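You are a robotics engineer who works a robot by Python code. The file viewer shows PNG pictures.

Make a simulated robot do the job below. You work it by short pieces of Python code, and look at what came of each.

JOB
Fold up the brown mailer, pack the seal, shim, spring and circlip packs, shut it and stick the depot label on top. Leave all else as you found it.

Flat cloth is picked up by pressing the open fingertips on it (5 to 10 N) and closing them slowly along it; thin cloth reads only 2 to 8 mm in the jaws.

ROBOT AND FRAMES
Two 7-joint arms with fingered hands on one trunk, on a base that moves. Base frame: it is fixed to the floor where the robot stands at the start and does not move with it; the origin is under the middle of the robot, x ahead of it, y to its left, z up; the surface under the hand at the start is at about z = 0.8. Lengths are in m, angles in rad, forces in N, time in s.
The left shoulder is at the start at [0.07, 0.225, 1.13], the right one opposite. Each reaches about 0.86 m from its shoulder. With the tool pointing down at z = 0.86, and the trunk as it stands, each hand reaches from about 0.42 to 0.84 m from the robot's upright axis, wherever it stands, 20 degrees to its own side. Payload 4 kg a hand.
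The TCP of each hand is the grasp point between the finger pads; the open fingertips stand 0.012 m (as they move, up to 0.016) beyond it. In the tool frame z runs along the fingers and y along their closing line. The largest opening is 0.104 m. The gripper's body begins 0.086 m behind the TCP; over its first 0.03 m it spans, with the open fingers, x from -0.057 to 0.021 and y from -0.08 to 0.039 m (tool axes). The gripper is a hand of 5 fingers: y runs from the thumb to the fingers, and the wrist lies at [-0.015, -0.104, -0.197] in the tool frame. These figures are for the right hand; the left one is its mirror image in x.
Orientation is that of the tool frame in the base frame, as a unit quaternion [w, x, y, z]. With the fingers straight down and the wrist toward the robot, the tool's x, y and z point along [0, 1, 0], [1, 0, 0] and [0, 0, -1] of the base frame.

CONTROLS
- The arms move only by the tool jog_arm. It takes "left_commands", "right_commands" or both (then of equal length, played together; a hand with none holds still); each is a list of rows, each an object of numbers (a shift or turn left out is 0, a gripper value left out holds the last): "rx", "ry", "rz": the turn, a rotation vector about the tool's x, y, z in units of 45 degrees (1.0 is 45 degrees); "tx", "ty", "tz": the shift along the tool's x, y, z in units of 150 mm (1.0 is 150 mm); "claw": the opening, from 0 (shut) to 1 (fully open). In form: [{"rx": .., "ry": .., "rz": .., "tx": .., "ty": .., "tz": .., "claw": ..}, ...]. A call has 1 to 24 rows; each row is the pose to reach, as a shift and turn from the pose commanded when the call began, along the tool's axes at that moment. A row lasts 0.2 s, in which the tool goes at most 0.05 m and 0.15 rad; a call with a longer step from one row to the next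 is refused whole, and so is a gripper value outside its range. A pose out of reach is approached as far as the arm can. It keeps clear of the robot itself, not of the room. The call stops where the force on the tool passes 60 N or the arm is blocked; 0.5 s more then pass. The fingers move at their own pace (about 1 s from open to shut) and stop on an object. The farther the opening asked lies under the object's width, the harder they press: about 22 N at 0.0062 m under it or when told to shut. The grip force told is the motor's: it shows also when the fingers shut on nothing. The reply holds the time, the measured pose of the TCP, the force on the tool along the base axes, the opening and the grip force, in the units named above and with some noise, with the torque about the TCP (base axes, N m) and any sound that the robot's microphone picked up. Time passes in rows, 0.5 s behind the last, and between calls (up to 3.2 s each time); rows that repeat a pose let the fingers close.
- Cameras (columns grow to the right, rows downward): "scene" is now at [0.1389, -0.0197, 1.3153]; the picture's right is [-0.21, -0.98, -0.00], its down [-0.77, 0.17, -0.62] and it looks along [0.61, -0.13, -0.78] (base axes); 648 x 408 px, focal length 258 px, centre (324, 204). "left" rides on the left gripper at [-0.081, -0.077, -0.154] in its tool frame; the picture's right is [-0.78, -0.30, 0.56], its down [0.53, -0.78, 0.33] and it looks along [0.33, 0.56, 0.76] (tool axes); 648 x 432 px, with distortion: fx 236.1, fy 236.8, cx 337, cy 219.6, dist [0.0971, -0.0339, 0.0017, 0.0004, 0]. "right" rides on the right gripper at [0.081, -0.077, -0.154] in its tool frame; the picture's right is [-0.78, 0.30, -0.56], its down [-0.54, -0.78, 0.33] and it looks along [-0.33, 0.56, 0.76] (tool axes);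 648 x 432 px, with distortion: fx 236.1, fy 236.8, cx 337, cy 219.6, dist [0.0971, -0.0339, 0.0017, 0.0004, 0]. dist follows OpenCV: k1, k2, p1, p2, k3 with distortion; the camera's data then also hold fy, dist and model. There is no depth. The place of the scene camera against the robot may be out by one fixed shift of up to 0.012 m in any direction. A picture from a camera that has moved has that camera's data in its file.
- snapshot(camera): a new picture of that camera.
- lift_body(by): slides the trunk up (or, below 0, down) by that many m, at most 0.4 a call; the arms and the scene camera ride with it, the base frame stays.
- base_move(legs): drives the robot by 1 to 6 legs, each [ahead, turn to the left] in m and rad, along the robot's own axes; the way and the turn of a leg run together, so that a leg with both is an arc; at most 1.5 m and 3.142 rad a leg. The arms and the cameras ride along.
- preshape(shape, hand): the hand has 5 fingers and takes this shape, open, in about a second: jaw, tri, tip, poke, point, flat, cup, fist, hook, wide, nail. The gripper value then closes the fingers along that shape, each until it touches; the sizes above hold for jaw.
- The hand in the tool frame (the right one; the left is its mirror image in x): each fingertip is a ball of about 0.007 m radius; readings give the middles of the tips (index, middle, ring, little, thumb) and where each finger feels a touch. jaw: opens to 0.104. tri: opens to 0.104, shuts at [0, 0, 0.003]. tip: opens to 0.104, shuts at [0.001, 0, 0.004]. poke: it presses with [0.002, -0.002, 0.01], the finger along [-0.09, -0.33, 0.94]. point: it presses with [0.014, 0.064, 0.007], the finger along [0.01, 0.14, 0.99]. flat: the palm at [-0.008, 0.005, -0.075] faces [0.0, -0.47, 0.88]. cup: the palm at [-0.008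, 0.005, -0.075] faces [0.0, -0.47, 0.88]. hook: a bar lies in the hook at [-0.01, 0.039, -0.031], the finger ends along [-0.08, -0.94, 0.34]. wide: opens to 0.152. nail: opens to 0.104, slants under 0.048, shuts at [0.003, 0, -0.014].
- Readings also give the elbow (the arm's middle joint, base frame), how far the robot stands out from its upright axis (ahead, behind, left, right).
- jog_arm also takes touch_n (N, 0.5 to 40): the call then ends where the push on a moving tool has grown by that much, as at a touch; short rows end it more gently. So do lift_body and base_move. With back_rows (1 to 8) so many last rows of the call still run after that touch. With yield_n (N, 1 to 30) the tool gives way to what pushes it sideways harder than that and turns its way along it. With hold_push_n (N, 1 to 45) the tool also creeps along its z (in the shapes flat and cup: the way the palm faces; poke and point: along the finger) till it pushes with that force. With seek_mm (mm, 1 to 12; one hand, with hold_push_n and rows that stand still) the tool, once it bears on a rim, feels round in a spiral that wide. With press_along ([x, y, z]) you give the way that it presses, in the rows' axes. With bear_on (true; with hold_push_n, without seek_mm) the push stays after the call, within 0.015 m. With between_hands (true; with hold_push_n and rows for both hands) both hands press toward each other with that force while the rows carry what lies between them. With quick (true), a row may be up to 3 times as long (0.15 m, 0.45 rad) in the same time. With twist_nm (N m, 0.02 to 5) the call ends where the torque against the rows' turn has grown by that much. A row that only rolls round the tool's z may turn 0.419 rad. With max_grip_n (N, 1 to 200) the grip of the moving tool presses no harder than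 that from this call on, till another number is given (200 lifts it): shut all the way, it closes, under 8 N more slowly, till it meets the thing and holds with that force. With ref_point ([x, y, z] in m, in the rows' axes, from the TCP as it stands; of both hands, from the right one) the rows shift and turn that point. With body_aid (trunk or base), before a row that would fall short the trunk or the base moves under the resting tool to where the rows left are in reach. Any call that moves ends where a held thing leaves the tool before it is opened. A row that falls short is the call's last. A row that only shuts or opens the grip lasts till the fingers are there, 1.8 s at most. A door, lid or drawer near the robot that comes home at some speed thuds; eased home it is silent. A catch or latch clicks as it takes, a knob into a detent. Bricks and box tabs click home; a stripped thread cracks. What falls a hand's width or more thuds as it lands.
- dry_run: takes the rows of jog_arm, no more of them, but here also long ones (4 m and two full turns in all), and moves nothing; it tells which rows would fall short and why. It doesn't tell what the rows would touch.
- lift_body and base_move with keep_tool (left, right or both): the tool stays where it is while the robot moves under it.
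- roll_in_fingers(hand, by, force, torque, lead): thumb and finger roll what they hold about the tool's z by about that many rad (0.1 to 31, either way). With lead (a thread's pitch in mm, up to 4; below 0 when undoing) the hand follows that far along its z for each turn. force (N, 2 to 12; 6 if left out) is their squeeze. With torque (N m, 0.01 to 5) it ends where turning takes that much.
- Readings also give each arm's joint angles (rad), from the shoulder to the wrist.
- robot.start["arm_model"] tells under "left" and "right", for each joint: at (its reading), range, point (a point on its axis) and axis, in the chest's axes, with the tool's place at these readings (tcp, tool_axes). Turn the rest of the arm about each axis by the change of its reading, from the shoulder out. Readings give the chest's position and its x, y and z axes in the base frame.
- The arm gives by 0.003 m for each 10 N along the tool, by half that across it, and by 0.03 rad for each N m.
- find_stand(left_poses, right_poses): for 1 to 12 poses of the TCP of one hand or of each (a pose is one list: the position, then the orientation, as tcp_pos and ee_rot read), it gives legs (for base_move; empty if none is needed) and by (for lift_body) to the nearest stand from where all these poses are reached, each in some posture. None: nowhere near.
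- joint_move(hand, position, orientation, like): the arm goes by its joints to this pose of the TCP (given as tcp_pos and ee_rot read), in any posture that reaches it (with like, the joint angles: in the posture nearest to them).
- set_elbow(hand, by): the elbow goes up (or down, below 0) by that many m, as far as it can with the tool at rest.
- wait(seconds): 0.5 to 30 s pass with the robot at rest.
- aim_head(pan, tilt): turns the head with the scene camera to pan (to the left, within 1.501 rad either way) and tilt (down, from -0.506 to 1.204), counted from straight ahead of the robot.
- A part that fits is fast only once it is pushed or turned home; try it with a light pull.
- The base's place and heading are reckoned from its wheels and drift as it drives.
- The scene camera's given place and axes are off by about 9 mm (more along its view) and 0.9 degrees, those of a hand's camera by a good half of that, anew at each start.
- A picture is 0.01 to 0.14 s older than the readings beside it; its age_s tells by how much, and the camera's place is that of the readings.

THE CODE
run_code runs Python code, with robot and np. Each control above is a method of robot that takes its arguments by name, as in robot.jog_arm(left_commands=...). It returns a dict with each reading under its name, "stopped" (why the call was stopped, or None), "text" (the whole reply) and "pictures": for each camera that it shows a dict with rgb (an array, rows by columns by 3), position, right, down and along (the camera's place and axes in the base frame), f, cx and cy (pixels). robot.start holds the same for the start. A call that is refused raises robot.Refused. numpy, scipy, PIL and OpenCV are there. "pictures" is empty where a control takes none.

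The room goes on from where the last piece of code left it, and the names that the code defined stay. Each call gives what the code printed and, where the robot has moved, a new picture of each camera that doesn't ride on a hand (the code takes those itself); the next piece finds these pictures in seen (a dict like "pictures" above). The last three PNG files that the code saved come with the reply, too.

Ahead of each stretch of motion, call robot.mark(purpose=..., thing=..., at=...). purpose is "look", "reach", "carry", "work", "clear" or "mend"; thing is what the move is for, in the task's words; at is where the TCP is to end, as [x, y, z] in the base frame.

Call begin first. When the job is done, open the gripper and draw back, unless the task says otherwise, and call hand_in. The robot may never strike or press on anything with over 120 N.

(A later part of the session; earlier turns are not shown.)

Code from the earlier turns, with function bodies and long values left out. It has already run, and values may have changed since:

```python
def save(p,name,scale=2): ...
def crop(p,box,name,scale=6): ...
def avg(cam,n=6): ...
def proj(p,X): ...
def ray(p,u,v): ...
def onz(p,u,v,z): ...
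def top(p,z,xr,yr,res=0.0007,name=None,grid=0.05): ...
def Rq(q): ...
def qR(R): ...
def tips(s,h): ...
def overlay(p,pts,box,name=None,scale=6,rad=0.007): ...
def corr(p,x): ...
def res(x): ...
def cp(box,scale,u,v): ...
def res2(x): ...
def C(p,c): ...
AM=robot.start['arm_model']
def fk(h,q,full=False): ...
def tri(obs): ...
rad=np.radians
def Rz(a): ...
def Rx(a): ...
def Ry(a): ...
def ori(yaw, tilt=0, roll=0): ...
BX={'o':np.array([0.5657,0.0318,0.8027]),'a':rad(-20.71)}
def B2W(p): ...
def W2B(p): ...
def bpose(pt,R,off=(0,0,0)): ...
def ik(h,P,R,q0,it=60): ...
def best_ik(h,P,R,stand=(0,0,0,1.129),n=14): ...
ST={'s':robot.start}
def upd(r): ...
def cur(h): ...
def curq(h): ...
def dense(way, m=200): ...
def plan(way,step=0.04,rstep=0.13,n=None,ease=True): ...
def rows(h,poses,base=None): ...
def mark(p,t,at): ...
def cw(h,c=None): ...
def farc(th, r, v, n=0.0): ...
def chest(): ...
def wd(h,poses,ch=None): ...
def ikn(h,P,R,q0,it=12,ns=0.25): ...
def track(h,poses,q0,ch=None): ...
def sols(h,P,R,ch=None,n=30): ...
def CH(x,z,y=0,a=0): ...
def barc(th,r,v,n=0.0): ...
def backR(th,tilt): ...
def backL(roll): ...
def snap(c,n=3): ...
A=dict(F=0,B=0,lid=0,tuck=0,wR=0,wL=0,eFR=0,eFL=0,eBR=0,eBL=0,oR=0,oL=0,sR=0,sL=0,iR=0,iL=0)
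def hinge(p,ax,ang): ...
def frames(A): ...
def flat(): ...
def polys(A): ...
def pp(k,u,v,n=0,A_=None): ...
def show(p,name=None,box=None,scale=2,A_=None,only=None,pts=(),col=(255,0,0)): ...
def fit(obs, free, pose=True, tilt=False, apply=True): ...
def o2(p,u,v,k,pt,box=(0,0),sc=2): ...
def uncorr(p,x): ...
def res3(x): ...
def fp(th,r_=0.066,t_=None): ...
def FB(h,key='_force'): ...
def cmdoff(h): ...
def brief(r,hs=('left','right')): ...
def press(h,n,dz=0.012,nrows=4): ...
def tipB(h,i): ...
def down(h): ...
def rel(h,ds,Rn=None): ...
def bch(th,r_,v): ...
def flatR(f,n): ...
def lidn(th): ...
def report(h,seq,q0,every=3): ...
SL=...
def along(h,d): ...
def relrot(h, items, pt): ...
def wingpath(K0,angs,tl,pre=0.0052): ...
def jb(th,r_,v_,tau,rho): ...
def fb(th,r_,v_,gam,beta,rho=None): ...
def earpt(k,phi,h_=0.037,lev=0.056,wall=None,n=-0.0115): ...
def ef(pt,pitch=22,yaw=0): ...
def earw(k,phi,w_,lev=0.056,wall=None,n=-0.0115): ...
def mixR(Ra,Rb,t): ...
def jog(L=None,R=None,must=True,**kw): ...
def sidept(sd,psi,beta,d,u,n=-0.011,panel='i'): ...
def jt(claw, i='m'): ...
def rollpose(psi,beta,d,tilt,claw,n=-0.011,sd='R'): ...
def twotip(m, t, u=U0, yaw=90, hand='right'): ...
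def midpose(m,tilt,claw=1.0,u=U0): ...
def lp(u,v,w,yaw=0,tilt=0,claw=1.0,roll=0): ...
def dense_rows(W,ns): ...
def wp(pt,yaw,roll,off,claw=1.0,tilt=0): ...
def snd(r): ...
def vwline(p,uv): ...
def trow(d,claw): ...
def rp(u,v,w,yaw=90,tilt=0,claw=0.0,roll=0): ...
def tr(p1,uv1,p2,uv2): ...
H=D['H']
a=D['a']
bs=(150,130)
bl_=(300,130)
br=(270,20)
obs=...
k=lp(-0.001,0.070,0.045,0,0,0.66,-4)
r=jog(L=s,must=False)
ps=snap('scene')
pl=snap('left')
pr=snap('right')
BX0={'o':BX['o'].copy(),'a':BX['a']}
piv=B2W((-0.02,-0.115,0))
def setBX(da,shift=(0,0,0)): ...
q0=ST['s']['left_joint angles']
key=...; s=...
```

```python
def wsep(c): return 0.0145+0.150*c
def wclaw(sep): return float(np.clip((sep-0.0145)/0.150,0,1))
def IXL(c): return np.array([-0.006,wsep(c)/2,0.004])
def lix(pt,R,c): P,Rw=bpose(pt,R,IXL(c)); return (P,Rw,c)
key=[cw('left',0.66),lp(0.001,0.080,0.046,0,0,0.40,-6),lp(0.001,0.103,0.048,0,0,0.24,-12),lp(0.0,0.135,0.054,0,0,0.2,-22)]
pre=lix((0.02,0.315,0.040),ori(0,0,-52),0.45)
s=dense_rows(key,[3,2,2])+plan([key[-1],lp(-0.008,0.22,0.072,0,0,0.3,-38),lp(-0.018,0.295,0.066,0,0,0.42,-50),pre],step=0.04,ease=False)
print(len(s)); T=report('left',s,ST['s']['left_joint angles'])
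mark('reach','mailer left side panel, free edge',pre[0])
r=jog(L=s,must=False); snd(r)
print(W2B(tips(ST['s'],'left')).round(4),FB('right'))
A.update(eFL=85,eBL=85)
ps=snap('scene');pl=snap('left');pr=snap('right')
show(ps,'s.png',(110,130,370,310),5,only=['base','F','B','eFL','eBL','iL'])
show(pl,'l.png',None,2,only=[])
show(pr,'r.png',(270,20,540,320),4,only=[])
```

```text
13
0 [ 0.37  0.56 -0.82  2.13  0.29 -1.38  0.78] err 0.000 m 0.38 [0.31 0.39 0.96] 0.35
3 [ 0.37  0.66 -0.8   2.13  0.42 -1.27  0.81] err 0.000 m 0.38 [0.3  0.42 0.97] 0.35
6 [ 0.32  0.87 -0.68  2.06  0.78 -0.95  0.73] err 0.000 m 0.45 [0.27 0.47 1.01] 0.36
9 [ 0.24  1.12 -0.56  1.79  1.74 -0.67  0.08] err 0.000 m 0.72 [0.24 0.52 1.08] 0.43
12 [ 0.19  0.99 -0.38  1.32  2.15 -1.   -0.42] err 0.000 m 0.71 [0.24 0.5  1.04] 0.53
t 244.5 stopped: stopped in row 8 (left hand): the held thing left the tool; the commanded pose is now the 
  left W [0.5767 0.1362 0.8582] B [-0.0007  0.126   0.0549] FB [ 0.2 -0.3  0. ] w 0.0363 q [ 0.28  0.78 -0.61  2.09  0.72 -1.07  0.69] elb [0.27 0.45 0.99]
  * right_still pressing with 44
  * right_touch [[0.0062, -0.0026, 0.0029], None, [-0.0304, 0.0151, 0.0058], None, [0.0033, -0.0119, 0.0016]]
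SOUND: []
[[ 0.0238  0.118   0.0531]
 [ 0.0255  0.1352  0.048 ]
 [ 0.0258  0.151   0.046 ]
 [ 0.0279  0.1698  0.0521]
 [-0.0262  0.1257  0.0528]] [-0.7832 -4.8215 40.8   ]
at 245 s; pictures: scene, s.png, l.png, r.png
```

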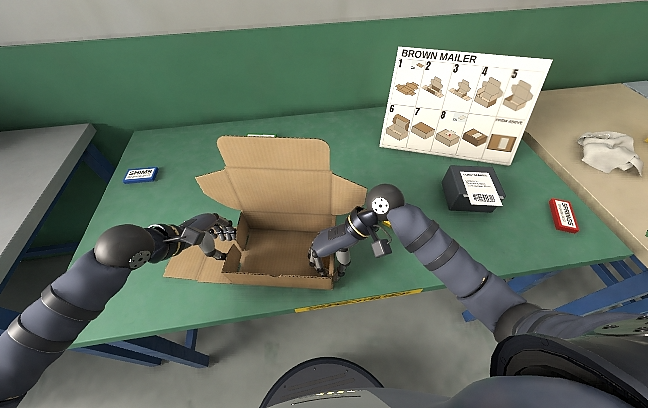

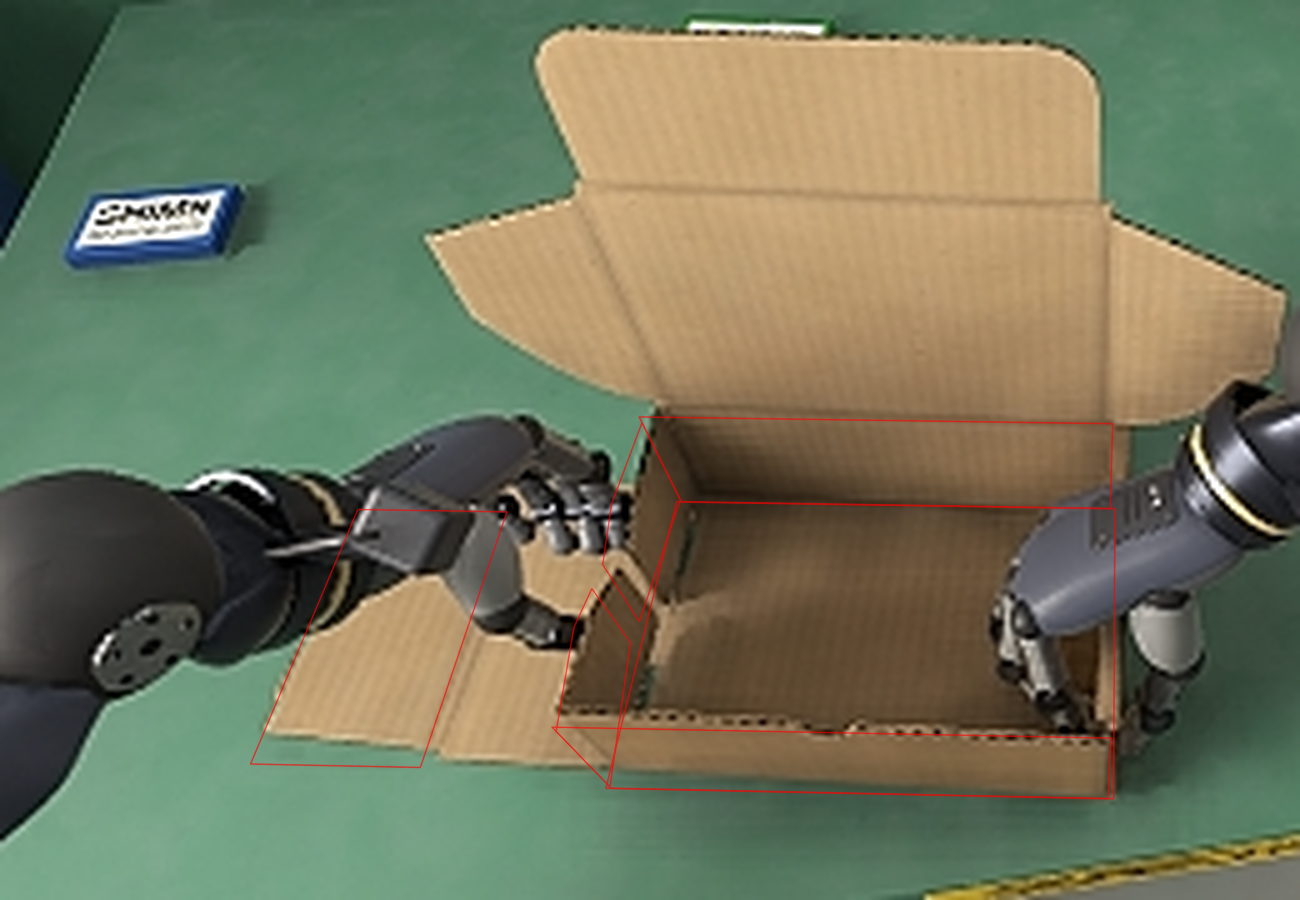

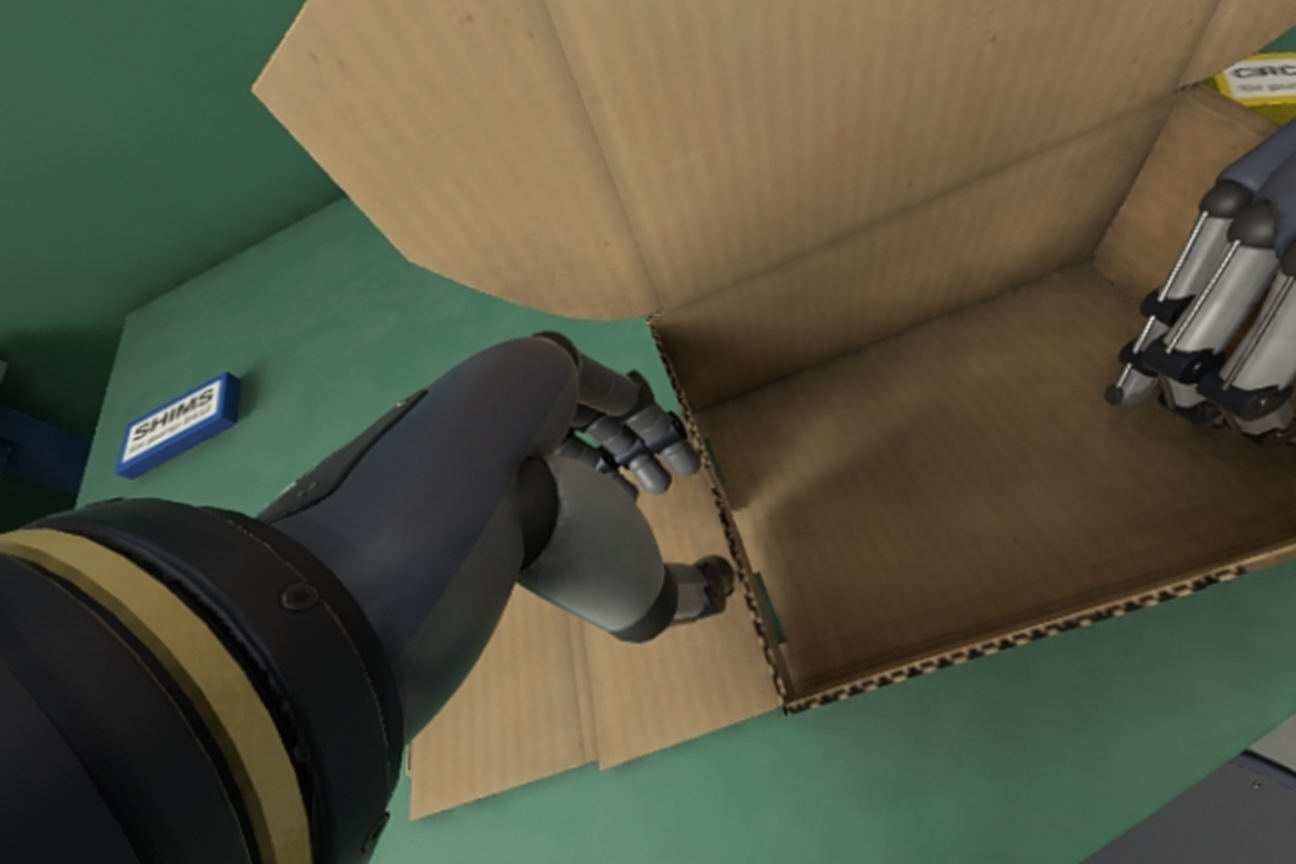

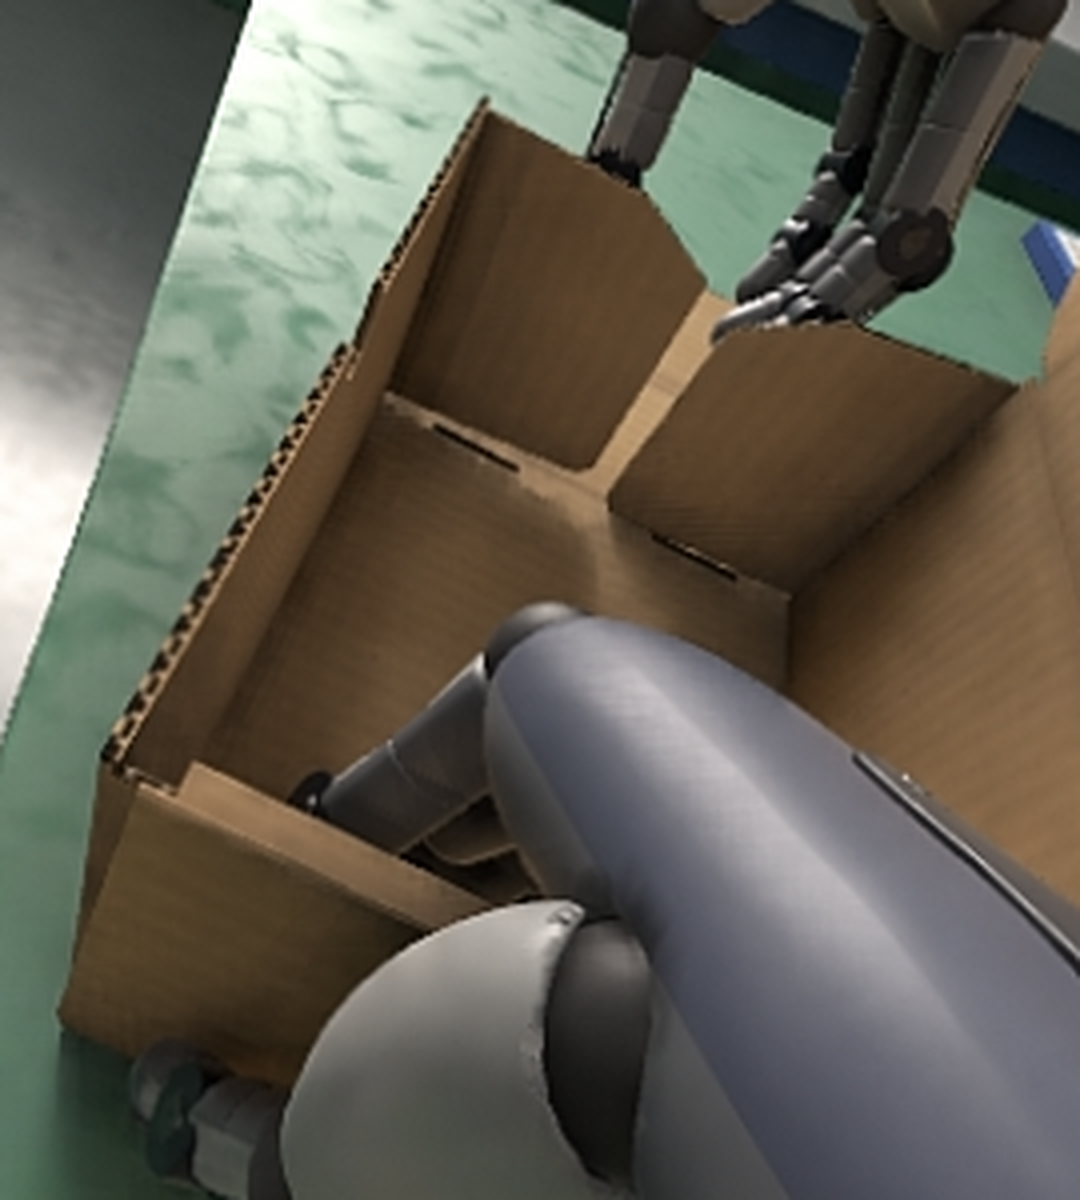

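```python
bs=(110,130)
obs=[o2(pr,433,427,'base',SL['LF2'],br,4),o2(pr,518,469,'base',SL['LF1'],br,4),o2(pr,653,536,'base',SL['LB2'],br,4),o2(pr,736,577,'base',SL['LB1'],br,4),
 o2(ps,1115,795,'base',(-0.080,-0.120,-0.002),bs,5),o2(ps,606,769,'base',(-0.080,0.118,-0.002),bs,5),o2(ps,441,758,'oL',(-0.080,0.201,-0.002),bs,5),o2(ps,266,733,'iL',(-0.071,0.289,-0.002),bs,5),
 o2(pl,601,770,'oL',(-0.080,0.201,-0.002)),o2(pl,412,820,'iL',(-0.071,0.289,-0.002)),o2(pl,1094,260,'base',(0.076,-0.111)),
 o2(pl,788,712,'F',(-a-H,0.1165,-0.0015)),o2(pr,106,757,'F',(-a-H,-0.1155,-0.0015),br,4),o2(pr,486,100,'F',(-a-H,0.1165,-0.0015),br,4),o2(ps,558,713,'F',(-a-H,0.1165,-0.0015),bs,5),
 o2(ps,658,409,'B',(a+0.076,0.1165),bs,5),o2(pl,652,320,'B',(a+0.076,0.1165)),o2(pr,1017,386,'B',(a+0.076,0.1165),br,4)]
x=fit(obs,['F','B','oL'],tilt=True,apply=False)
print(W2B(tips(ST['s'],'right')).round(4)); print(cmdoff('right'))
```

```text
shift [ 0.0041 -0.0037  0.0005] yaw,pitch,roll [-2.2 -0.7 -0.1] {'F': np.float64(88.0), 'B': np.float64(90.8), 'oL': np.float64(1.3)} res [ 0.1 -0.2 -0.1 -0.2  0.  -0.4  0.4 -0.6  0.3  1.7  0.9  1.  -0.9  0.9 -0.8 -0.2  2.9  0.9 -0.2 -1.2 -2.1 -3.9  0.1 -2.4 -1.3 -0.1 -0.5 -0.2 -1.
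 -0.6 -0.8 -0.6 -0.7  0.5 -0.3  1.5]
[[-0.0579 -0.1042  0.0128]
 [-0.0413 -0.1007  0.0086]
 [-0.026  -0.089   0.0066]
 [-0.0068 -0.0644  0.0123]
 [-0.0559 -0.1241  0.0126]]
[-0.0045 -0.0022 -0.0199]
at 245 s; pictures: scene
```

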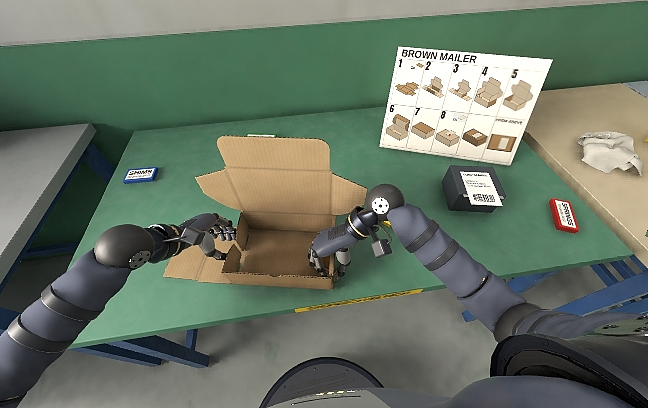

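```python
x=fit(obs,['F','B']); print(BX); A.update(eFL=90,eBL=95,oL=0)
pre=lix((0.02,0.318,0.041),ori(0,0,-52),0.45)
Ls=plan([cw('left',0.2),lp(-0.008,0.22,0.070,0,0,0.3,-38),lp(-0.018,0.298,0.066,0,0,0.42,-50),pre],step=0.04)
Pr,Rr=cur('right'); off=cmdoff('right')
def tipR(P,R,deg):
    Q=Rz(BX['a']); Rw=Q@Rx(rad(deg))@Q.T; c=B2W((0,-0.118,-0.003)); return c+Rw@(P-c),Rw@R
PR0=Pr+off*0.32; RR0=Rr.copy()
Rs=[(Pr+off*(1-0.68*min(1,(i+1)/4)),Rr,0.0) for i in range(len(Ls)-1)]+[(*tipR(PR0,RR0,d),0.0) for d in (1,3.5,6.5,9.5,11)]
print(len(Ls),len(Rs)); print(jog(L=Ls,R=Rs,dry=True)['text'][:60])
mark('reach','mailer left side panel, free edge (right hand tips the box)',pre[0])
r=jog(L=Ls,R=Rs,must=False); snd(r)
print(W2B(tips(ST['s'],'left')).round(4),W2B(tips(ST['s'],'right')).round(4))
ps=snap('scene');pl=snap('left');pr=snap('right')
show(ps,'s.png',(70,110,400,310),4,only=[])
show(pl,'l.png',None,2,only=[])
show(pr,'r.png',(270,0,540,320),4,only=[])
```

```text
shift [ 0.0046 -0.0034  0.    ] yaw,pitch,roll [-2.1 -0.   0. ] {'F': np.float64(87.0), 'B': np.float64(90.6)} res [ 0.4 -0.4  0.1 -0.2 -0.1 -0.2 -0.  -0.2  0.1  1.4  0.7  0.8 -0.8  1.1 -0.3  0.4  3.1  0.8  2.1 -1.6 -3.8 -2.7 -0.1 -1.8 -0.8 -0.5 -0.4 -1.  -1.2
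 -0.6 -0.7 -0.7 -1.   0.7 -0.4  3. ]
{'o': array([0.5522, 0.0102, 0.8033]), 'a': np.float64(-0.27460389430617643)}
7 11
11 rows: every row is in reach
every row is in reach
left fingertips at the last pose, as n
t 248.0 stopped: 
  left W [0.6192 0.3302 0.8439] B [-0.0223  0.3261  0.0406] FB [-0.5  0.1 -0.2] w 0.067 q [ 0.24  0.88 -0.27  1.25  2.   -1.13 -0.39] elb [0.26 0.48 1.02]
  right W [ 0.4732 -0.0798  0.821 ] B [-0.0516 -0.1081  0.0177] FB [-3.6 -0.4 16.1] w 0.0079 q [ 0.12  0.47 -0.39  1.9   1.31 -1.42 -0.72] elb [ 0.25 -0.37  0.92]
  * right_touch [[0.006, -0.0002, 0.0039], [-0.0116, -0.0024, 0.0014], None, None, [0.002, -0.0112, 0.0018]]
SOUND: []
[[ 0.0188  0.3189  0.0431]
 [ 0.0183  0.3304  0.0298]
 [ 0.0197  0.3429  0.0196]
 [ 0.0212  0.3634  0.0162]
 [-0.0635  0.3233  0.0385]] [[-0.0577 -0.1047  0.0162]
 [-0.0425 -0.103   0.0132]
 [-0.0272 -0.0894  0.0116]
 [-0.009  -0.0651  0.0233]
 [-0.054  -0.1247  0.0142]]
at 248 s; pictures: scene, s.png, l.png, r.png
```

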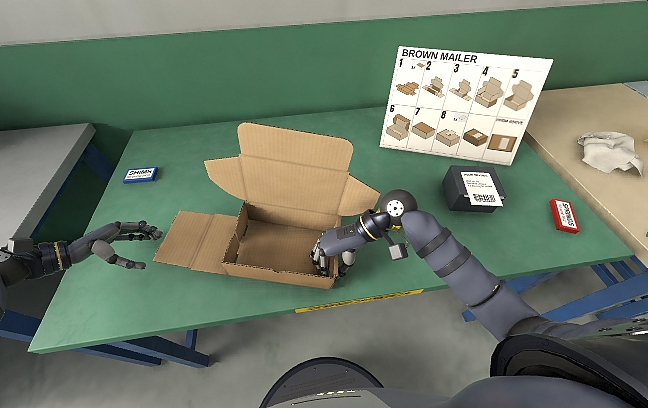

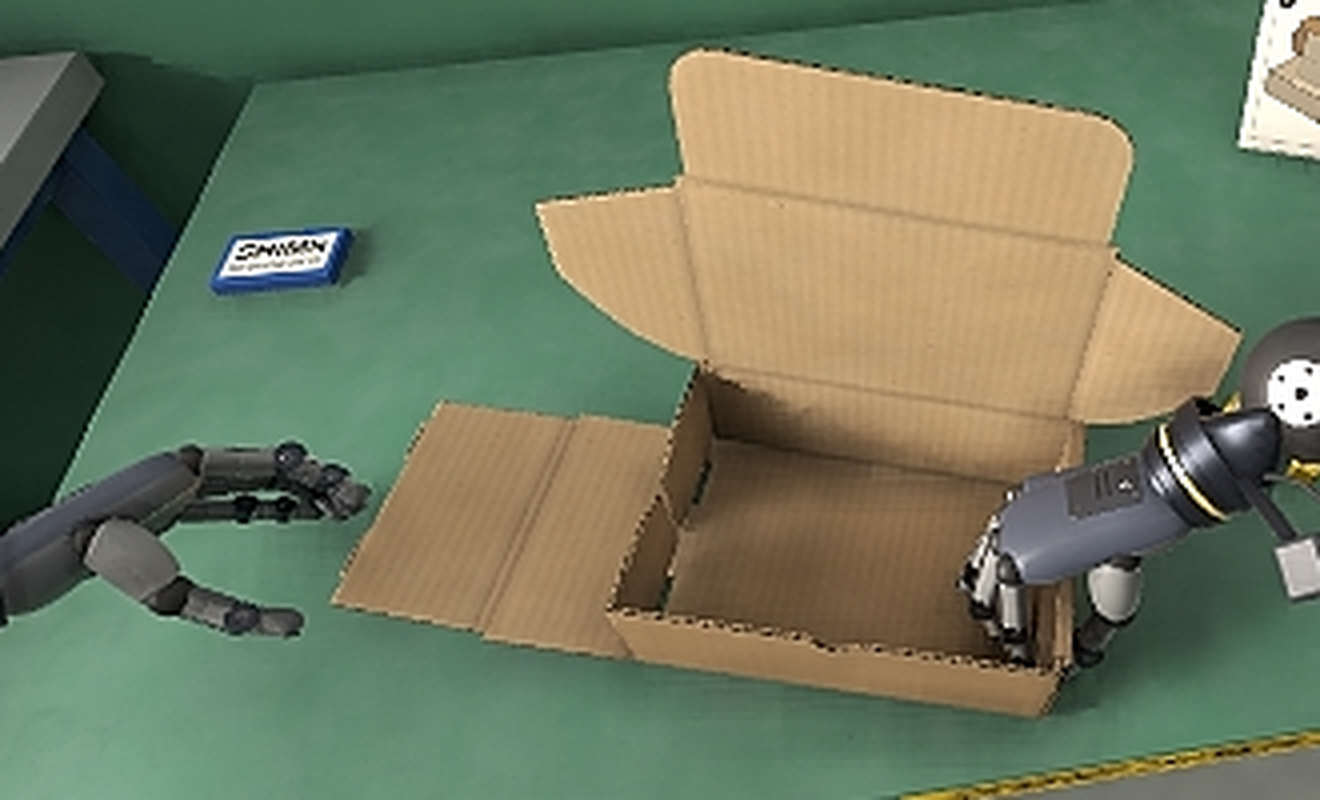

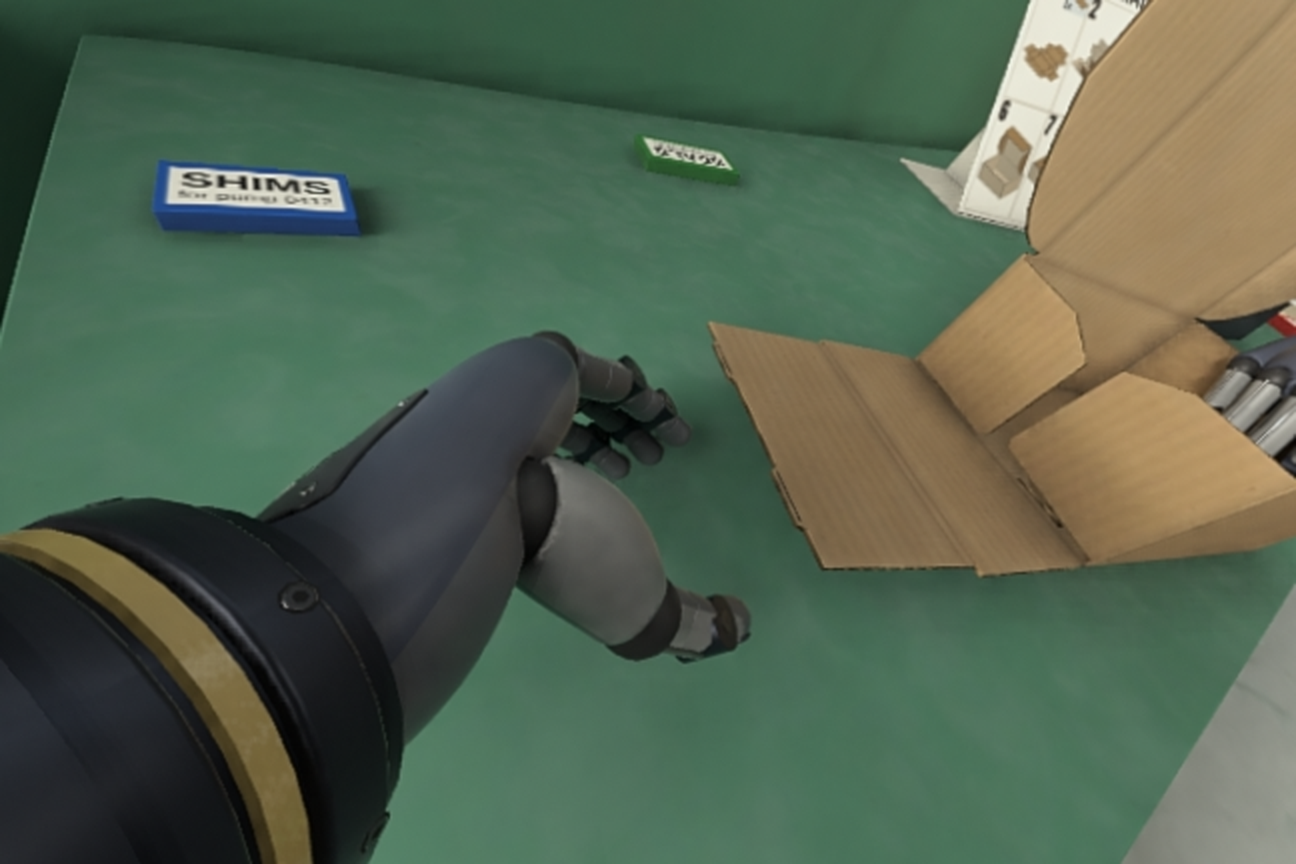

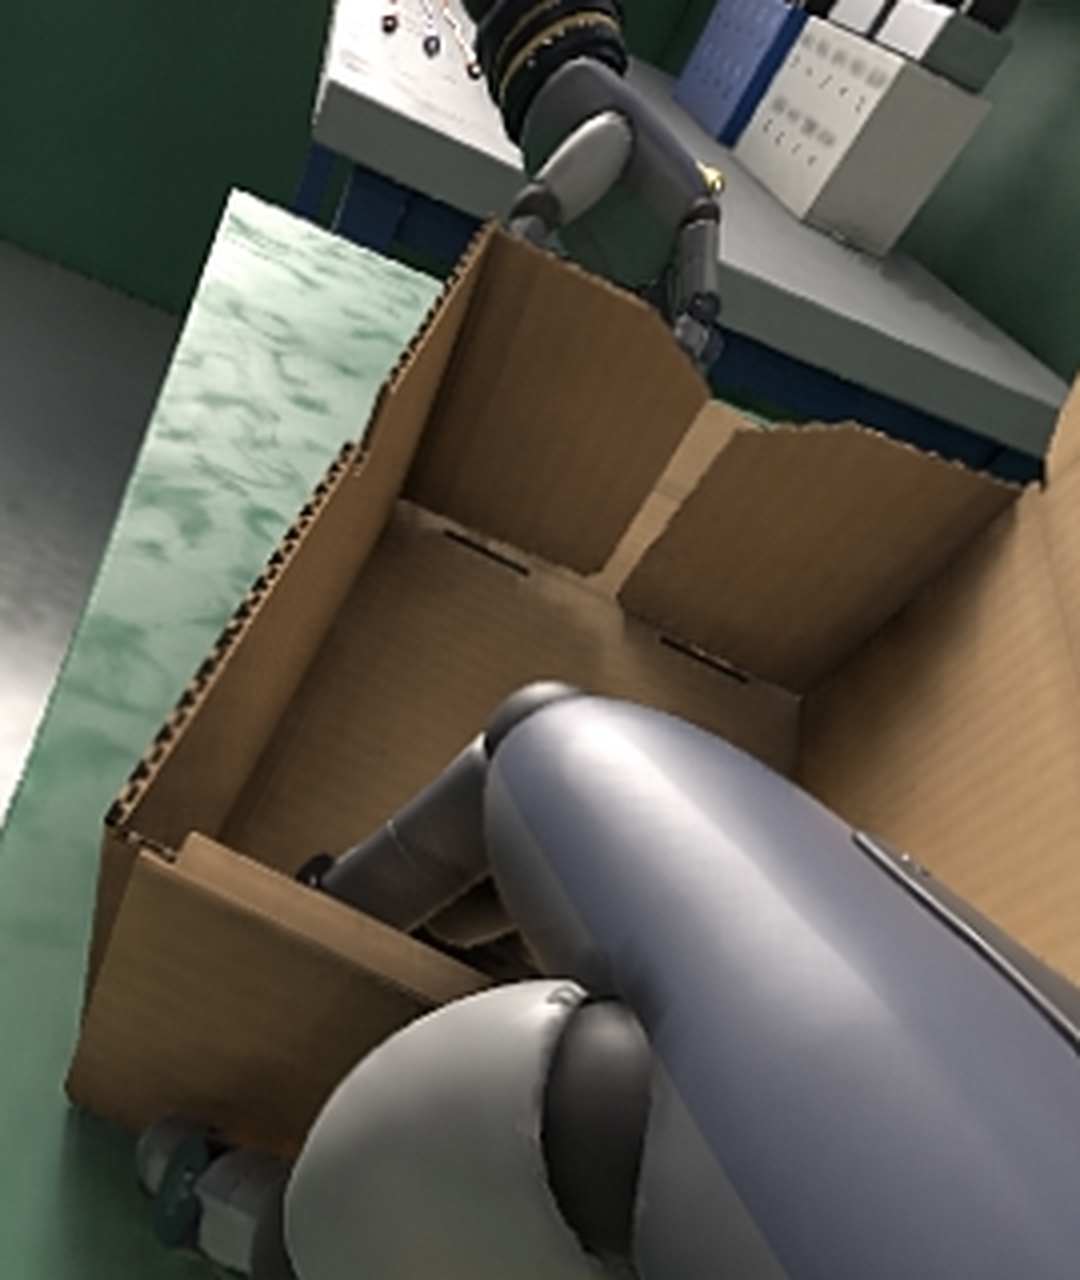

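```python
PS_a,PL_a=ps,pl
def T2(*obs_):
    return tri([(p,cp(b,sc,u+.5,v+.5)) for p,u,v,b,sc in obs_])
bs=(70,110)
try:
    for o in [((ps,332,602,bs,4),(pl,822,570,(0,0),2)),((ps,443,401,bs,4),(pl,710,322,(0,0),2)),((ps,483,637,bs,4),(pl,979,576,(0,0),2)),((ps,630,659,bs,4),(pl,1086,566,(0,0),2))]:
        X=T2(*o); print(X); 
        X=X[0] if isinstance(X,tuple) else X; print(W2B(X))
except Exception as e: print(e)
```

```text
(array([0.5772, 0.3036, 0.8583]), [array([-0.2,  0.5]), array([-0.4, -1.7])])
[-0.0555  0.2891  0.055 ]
(array([0.7119, 0.2585, 0.8586]), [array([-0.,  0.]), array([-0. , -0.1])])
[0.0864 0.2823 0.0553]
(array([0.544 , 0.2239, 0.8455]), [array([-0.1,  0.4]), array([-0.4, -1.2])])
[-0.0658  0.2034  0.0422]
(array([0.5177, 0.1452, 0.8361]), [array([-0.1,  0.2]), array([-0.3, -0.5])])
[-0.0698  0.1206  0.0328]
at 248 s; pictures: none, as the robot has not moved
```

```python
Pr,Rr=cur('right'); off=cmdoff('right'); PRc=Pr+off
Rs=[(*tipR(PRc,Rr,d),0.0) for d in (1.5,3,3,2,-2,-6,-9.5)]
piv=B2W((-0.03,-0.115,0)); BX['o']=piv+Rz(rad(-2.1))@(BX['o']-piv); BX['a']+=rad(-2.1)
Rst=ori(90,-22,8); tipsJ=np.array([[0.006,0.059,0.003],[-0.011,0.059,0.004],[-0.028,0.06,0],[-0.043,0.057,-0.019],[0,-0.06,0.002]])
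print((tipsJ@Rst.T).round(4))
wlow=(tipsJ@Rst.T)[:,2].min()
st_hi=rp(-0.032,-0.106,0.012-wlow+0.002,90,-18,0.95,10); st=rp(-0.03,-0.105,0.001-wlow,90,-22,1.0,8)
Rs+=dense_rows([(Rs[-1][0],Rs[-1][1],0.1),st_hi,st],[4,1]); Rs+=[st]
R_a=ori(0,0,-52); R_b=ori(-90,45,0)
def arcL(psi,beta,d,u,f,c): return lix(sidept('L',psi,beta,d,u),mixR(R_a,R_b,f),c)
l1=lix((-0.012,0.268,0.038),R_a,0.45)
Ls=dense_rows([cw('left',0.45),lix((-0.004,0.305,0.038),R_a,0.45),l1],[1,2])
l2=arcL(22,9,0.058,-0.018,0.0,0.45)
Ls+=dense_rows([l1,l2],[4])+[l2]*3+dense_rows([l2,arcL(26,12,0.058,-0.02,0.03,0.45)],[3])
Ls+=plan([Ls[-1],arcL(37,19,0.057,-0.024,0.15,0.48),arcL(52,24,0.056,-0.028,0.35,0.52)],step=0.016,ease=False)
print(len(Ls),len(Rs),[W2B(p[0]+p[1]@IXL(p[2])).round(3) for p in Ls[2::3]])
T=report('left',Ls,ST['s']['left_joint angles'],4)
print(jog(L=Ls,R=Rs,dry=True)['text'][:60])
mark('work','mailer left side wall: raise it',Ls[-1][0])
r=jog(L=Ls,R=Rs,must=False); snd(r)
print(W2B(tips(ST['s'],'left')).round(4),W2B(tips(ST['s'],'right')).round(4))
A.update(oL=52,sL=12,iL=12)
ps=snap('scene');pl=snap('left');pr=snap('right')
show(ps,'s.png',(110,110,400,310),4.5,only=['base','oL','iL'])
show(pl,'l.png',None,2,only=[])
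show(pr,'r.png',None,2,only=[])
```

```text
[[-0.0094  0.0536 -0.0238]
 [ 0.0073  0.0532 -0.0271]
 [ 0.0246  0.0556 -0.0262]
 [ 0.0421  0.06   -0.0097]
 [ 0.0029 -0.0564  0.0204]]
18 13 [array([-0.012,  0.268,  0.038]), array([-0.016,  0.259,  0.05 ]), array([-0.018,  0.257,  0.055]), array([-0.019,  0.253,  0.063]), array([-0.024,  0.231,  0.095]), array([-0.028,  0.196,  0.123])]
0 [ 0.22  0.88 -0.28  1.28  2.   -1.14 -0.4 ] err 0.000 m 0.86 [0.26 0.48 1.01] 0.54
4 [ 0.1   0.9  -0.25  1.49  1.97 -1.03 -0.29] err 0.000 m 0.90 [0.23 0.48 1.01] 0.5
8 [ 0.08  0.91 -0.23  1.53  1.96 -1.02 -0.26] err 0.000 m 0.90 [0.23 0.48 1.02] 0.49
12 [ 0.07  0.91 -0.2   1.56  1.97 -1.04 -0.29] err 0.000 m 0.89 [0.22 0.48 1.02] 0.48
16 [ 0.1   0.84 -0.14  1.58  2.06 -1.21 -0.61] err 0.000 m 0.80 [0.23 0.47 1.  ] 0.48
17 [ 0.12  0.81 -0.15  1.57  2.08 -1.26 -0.7 ] err 0.000 m 0.75 [0.24 0.46 0.99] 0.48
18 rows: every row is in reach
every row is in reach
left fingertips at the last pose, as n
t 252.2 stopped: 
  left W [0.5634 0.236  0.9064] B [-0.0627  0.2194  0.1031] FB [ 0.4  0.6 -0.8] w 0.08 q [ 0.13  0.82 -0.17  1.56  2.09 -1.25 -0.71] elb [0.24 0.46 1.  ]
  right W [ 0.4963 -0.0834  0.8366] B [-0.0288 -0.1052  0.0333] FB [-0.7 -2.4 15.3] w 0.1004 q [ 0.45  0.4  -0.72  1.92  0.91 -1.75 -0.3 ] elb [ 0.34 -0.34  0.95]
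  * left_touch [[-0.0097, 0.0522, 0.0116], None, None, None, None]
  * right_touch [None, [-0.015, 0.0604, 0.0108], [-0.0322, 0.0736, 0.0031], None, None]
SOUND: []
[[-0.0256  0.1957  0.1229]
 [-0.0173  0.2051  0.1116]
 [-0.0079  0.2181  0.1027]
 [-0.0016  0.2363  0.1017]
 [-0.1044  0.2335  0.0831]] [[-0.0385 -0.0512  0.0111]
 [-0.022  -0.0526  0.0099]
 [-0.0054 -0.0399  0.0083]
 [ 0.0114 -0.0493  0.0226]
 [-0.0253 -0.1615  0.0513]]
at 252 s; pictures: scene, s.png, l.png, r.png
```

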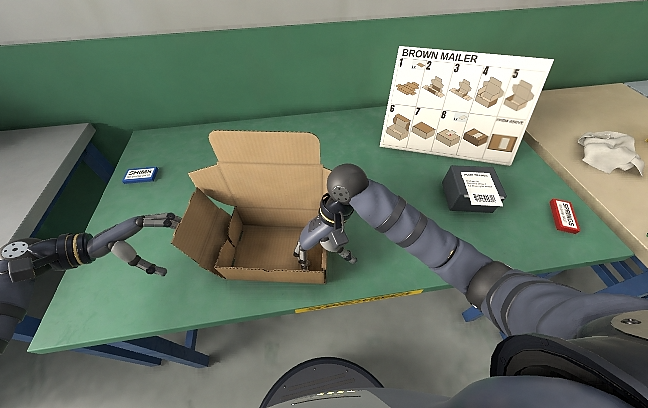

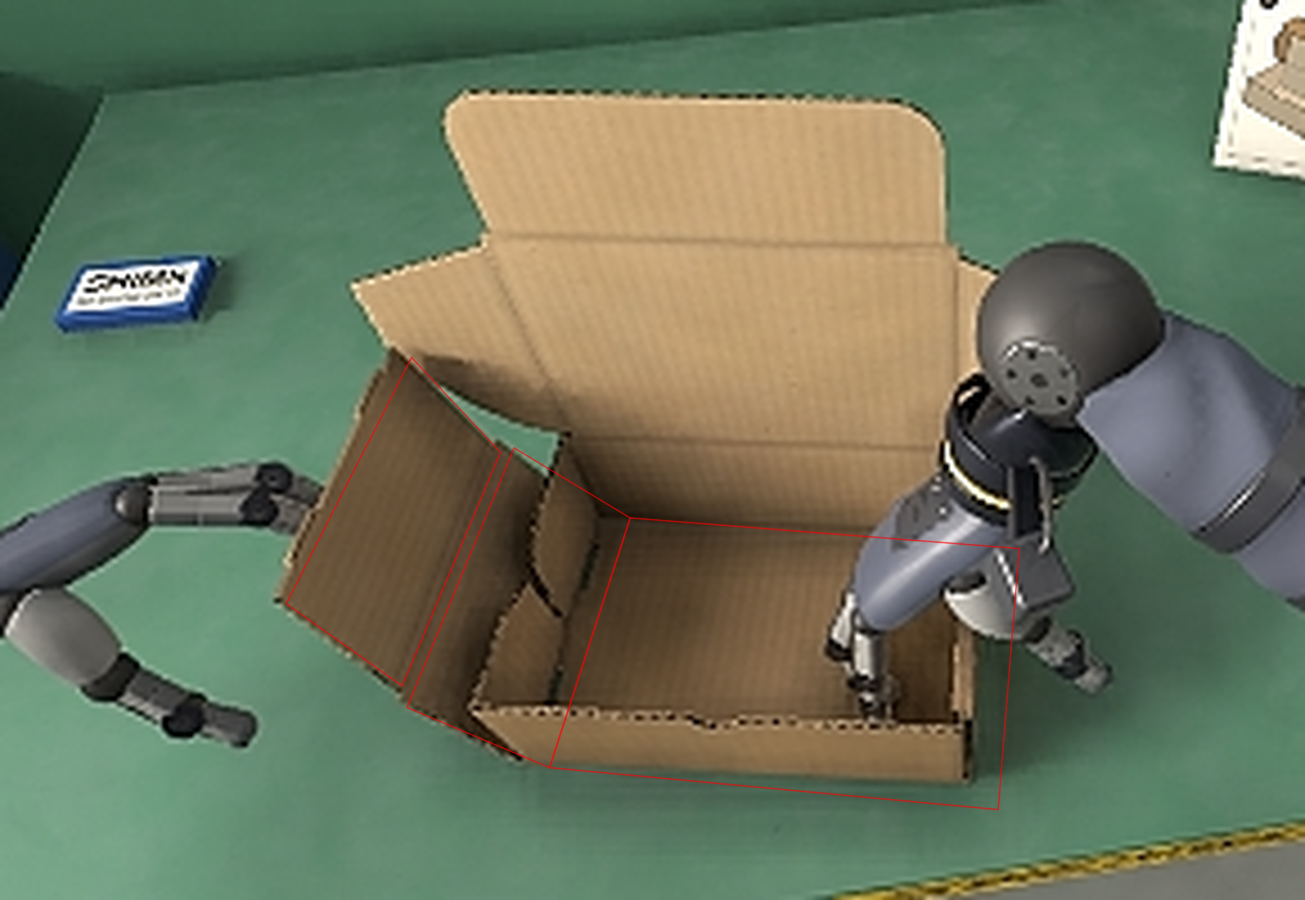

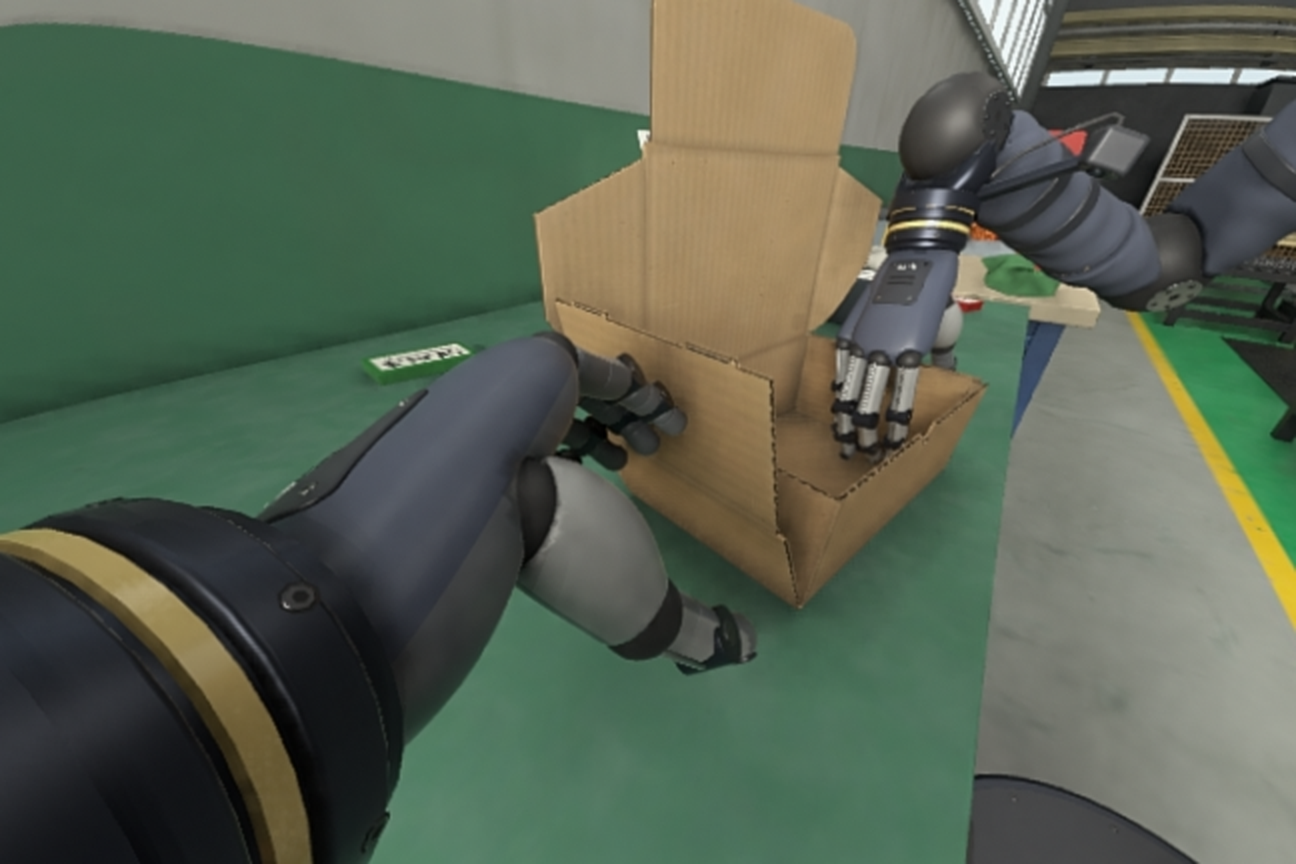

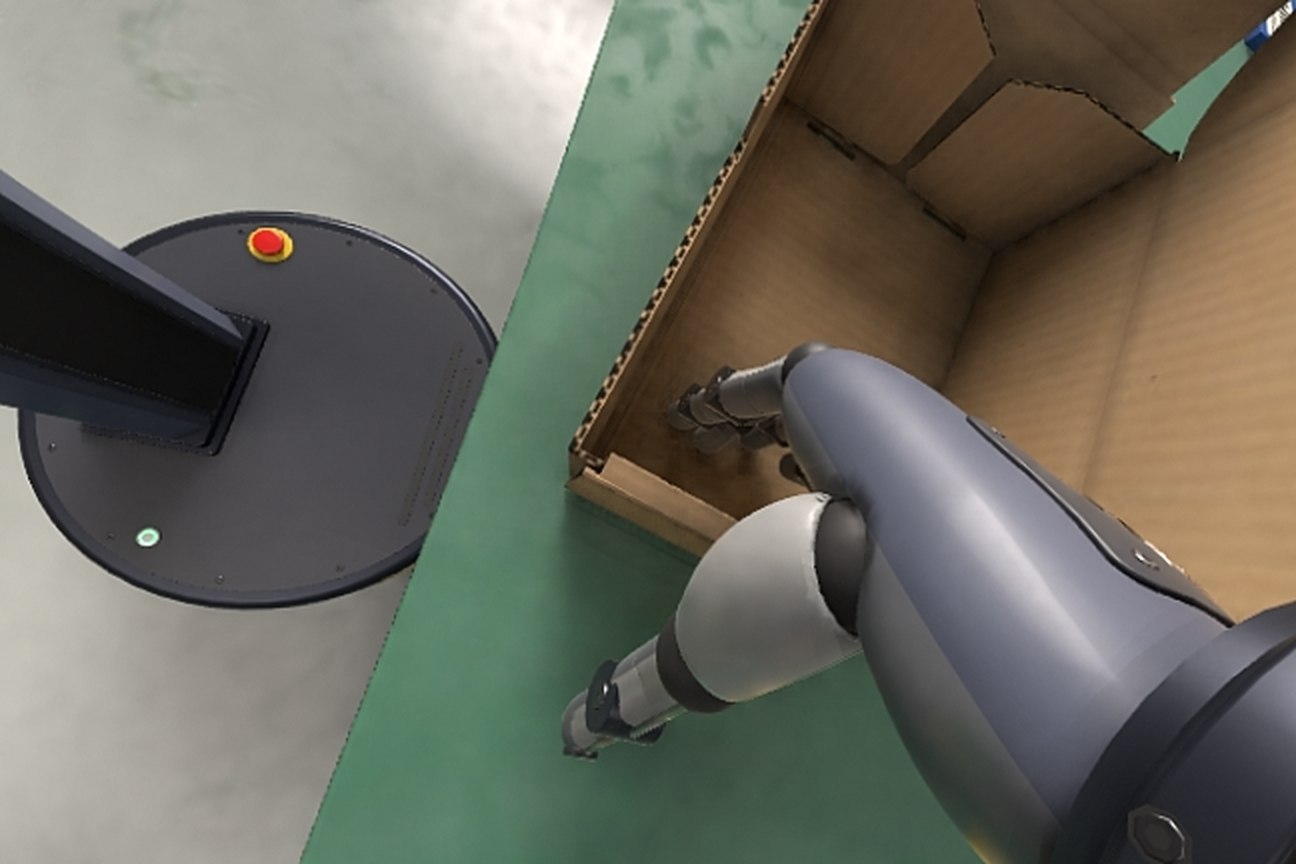

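```python
bs=(110,110); sc=4.5
obs=[o2(pr,808,124,'base',SL['LF2']),o2(pr,855,158,'base',SL['LF1']),o2(pr,924,209,'base',SL['LB2']),o2(pr,964,238,'base',SL['LB1']),
 o2(ps,971,779,'base',(-0.080,-0.120,-0.002),bs,sc),o2(ps,522,760,'base',(-0.080,0.118,-0.002),bs,sc),o2(pl,800,606,'base',(-0.080,0.118,-0.002)),
 o2(ps,402,703,'oL',(-0.080,0.201,-0.002),bs,sc),o2(ps,278,600,'iL',(-0.072,0.289,-0.002),bs,sc),o2(ps,392,347,'iL',(0.072,0.289,-0.002),bs,sc),o2(ps,498,441,'oL',(0.080,0.201,-0.002),bs,sc),
 o2(pl,786,538,'oL',(-0.080,0.201,-0.002)),o2(pl,772,380,'iL',(-0.072,0.289,-0.002)),o2(pl,556,301,'iL',(0.072,0.289,-0.002)),o2(pr,1173,101,'oL',(0.080,0.201,0)),
 o2(pl,840,499,'F',(-a-H,0.1165,-0.0015)),o2(pl,985,384,'F',(-a-H,-0.1165,-0.0015)),o2(pr,573,449,'F',(-a-H,-0.1165,-0.0015)),o2(ps,472,708,'F',(-a-H,0.1165,-0.0015),bs,sc),
 o2(ps,565,434,'B',(a+0.076,0.1165),bs,sc),o2(pr,1178,157,'B',(a+0.076,0.1165))]
x=fit(obs,['F','B','oL','sL']); print(BX)
print(W2B(tips(ST['s'],'left')).round(4))
show(ps,'s.png',(110,110,400,310),4.5,only=['base','oL','iL','F','B'])
show(pl,'l.png',(240,100,520,330),4,only=['base','oL','iL','F','B'])
show(pr,'r.png',None,2,only=['base','oL','iL','F','B'])
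```

```text
shift [ 0.0137  0.0154 -0.    ] yaw,pitch,roll [ 3.3 -0.  -0. ] {'F': np.float64(86.5), 'B': np.float64(87.3), 'oL': np.float64(64.4), 'sL': np.float64(0.5)} res [ 0.4 -0.4 -0.3 -0.5  0.4 -0.5  1.4 -0.2  1.   0.9  0.5  1.4  0.4  2.  -1.3  0.2 -1.4  0.  -0.8 -0.8 -1.2 -1.3 -0.1  1.4  0.4 -2.  -3.2 -3.4  4.
  0.7 -0.6  0.3 -0.9 -0.8 -2.   4.2 -0.5  0.4 -0.7 -0.3 -3.5  3.5]
{'o': array([0.5697, 0.0234, 0.8033]), 'a': np.float64(-0.2544267780256717)}
[[-0.0239  0.1785  0.1229]
 [-0.015   0.1874  0.1116]
 [-0.005   0.1998  0.1027]
 [ 0.0024  0.2177  0.1017]
 [-0.1004  0.2207  0.0831]]
at 252 s; pictures: s.png, l.png, r.png
```

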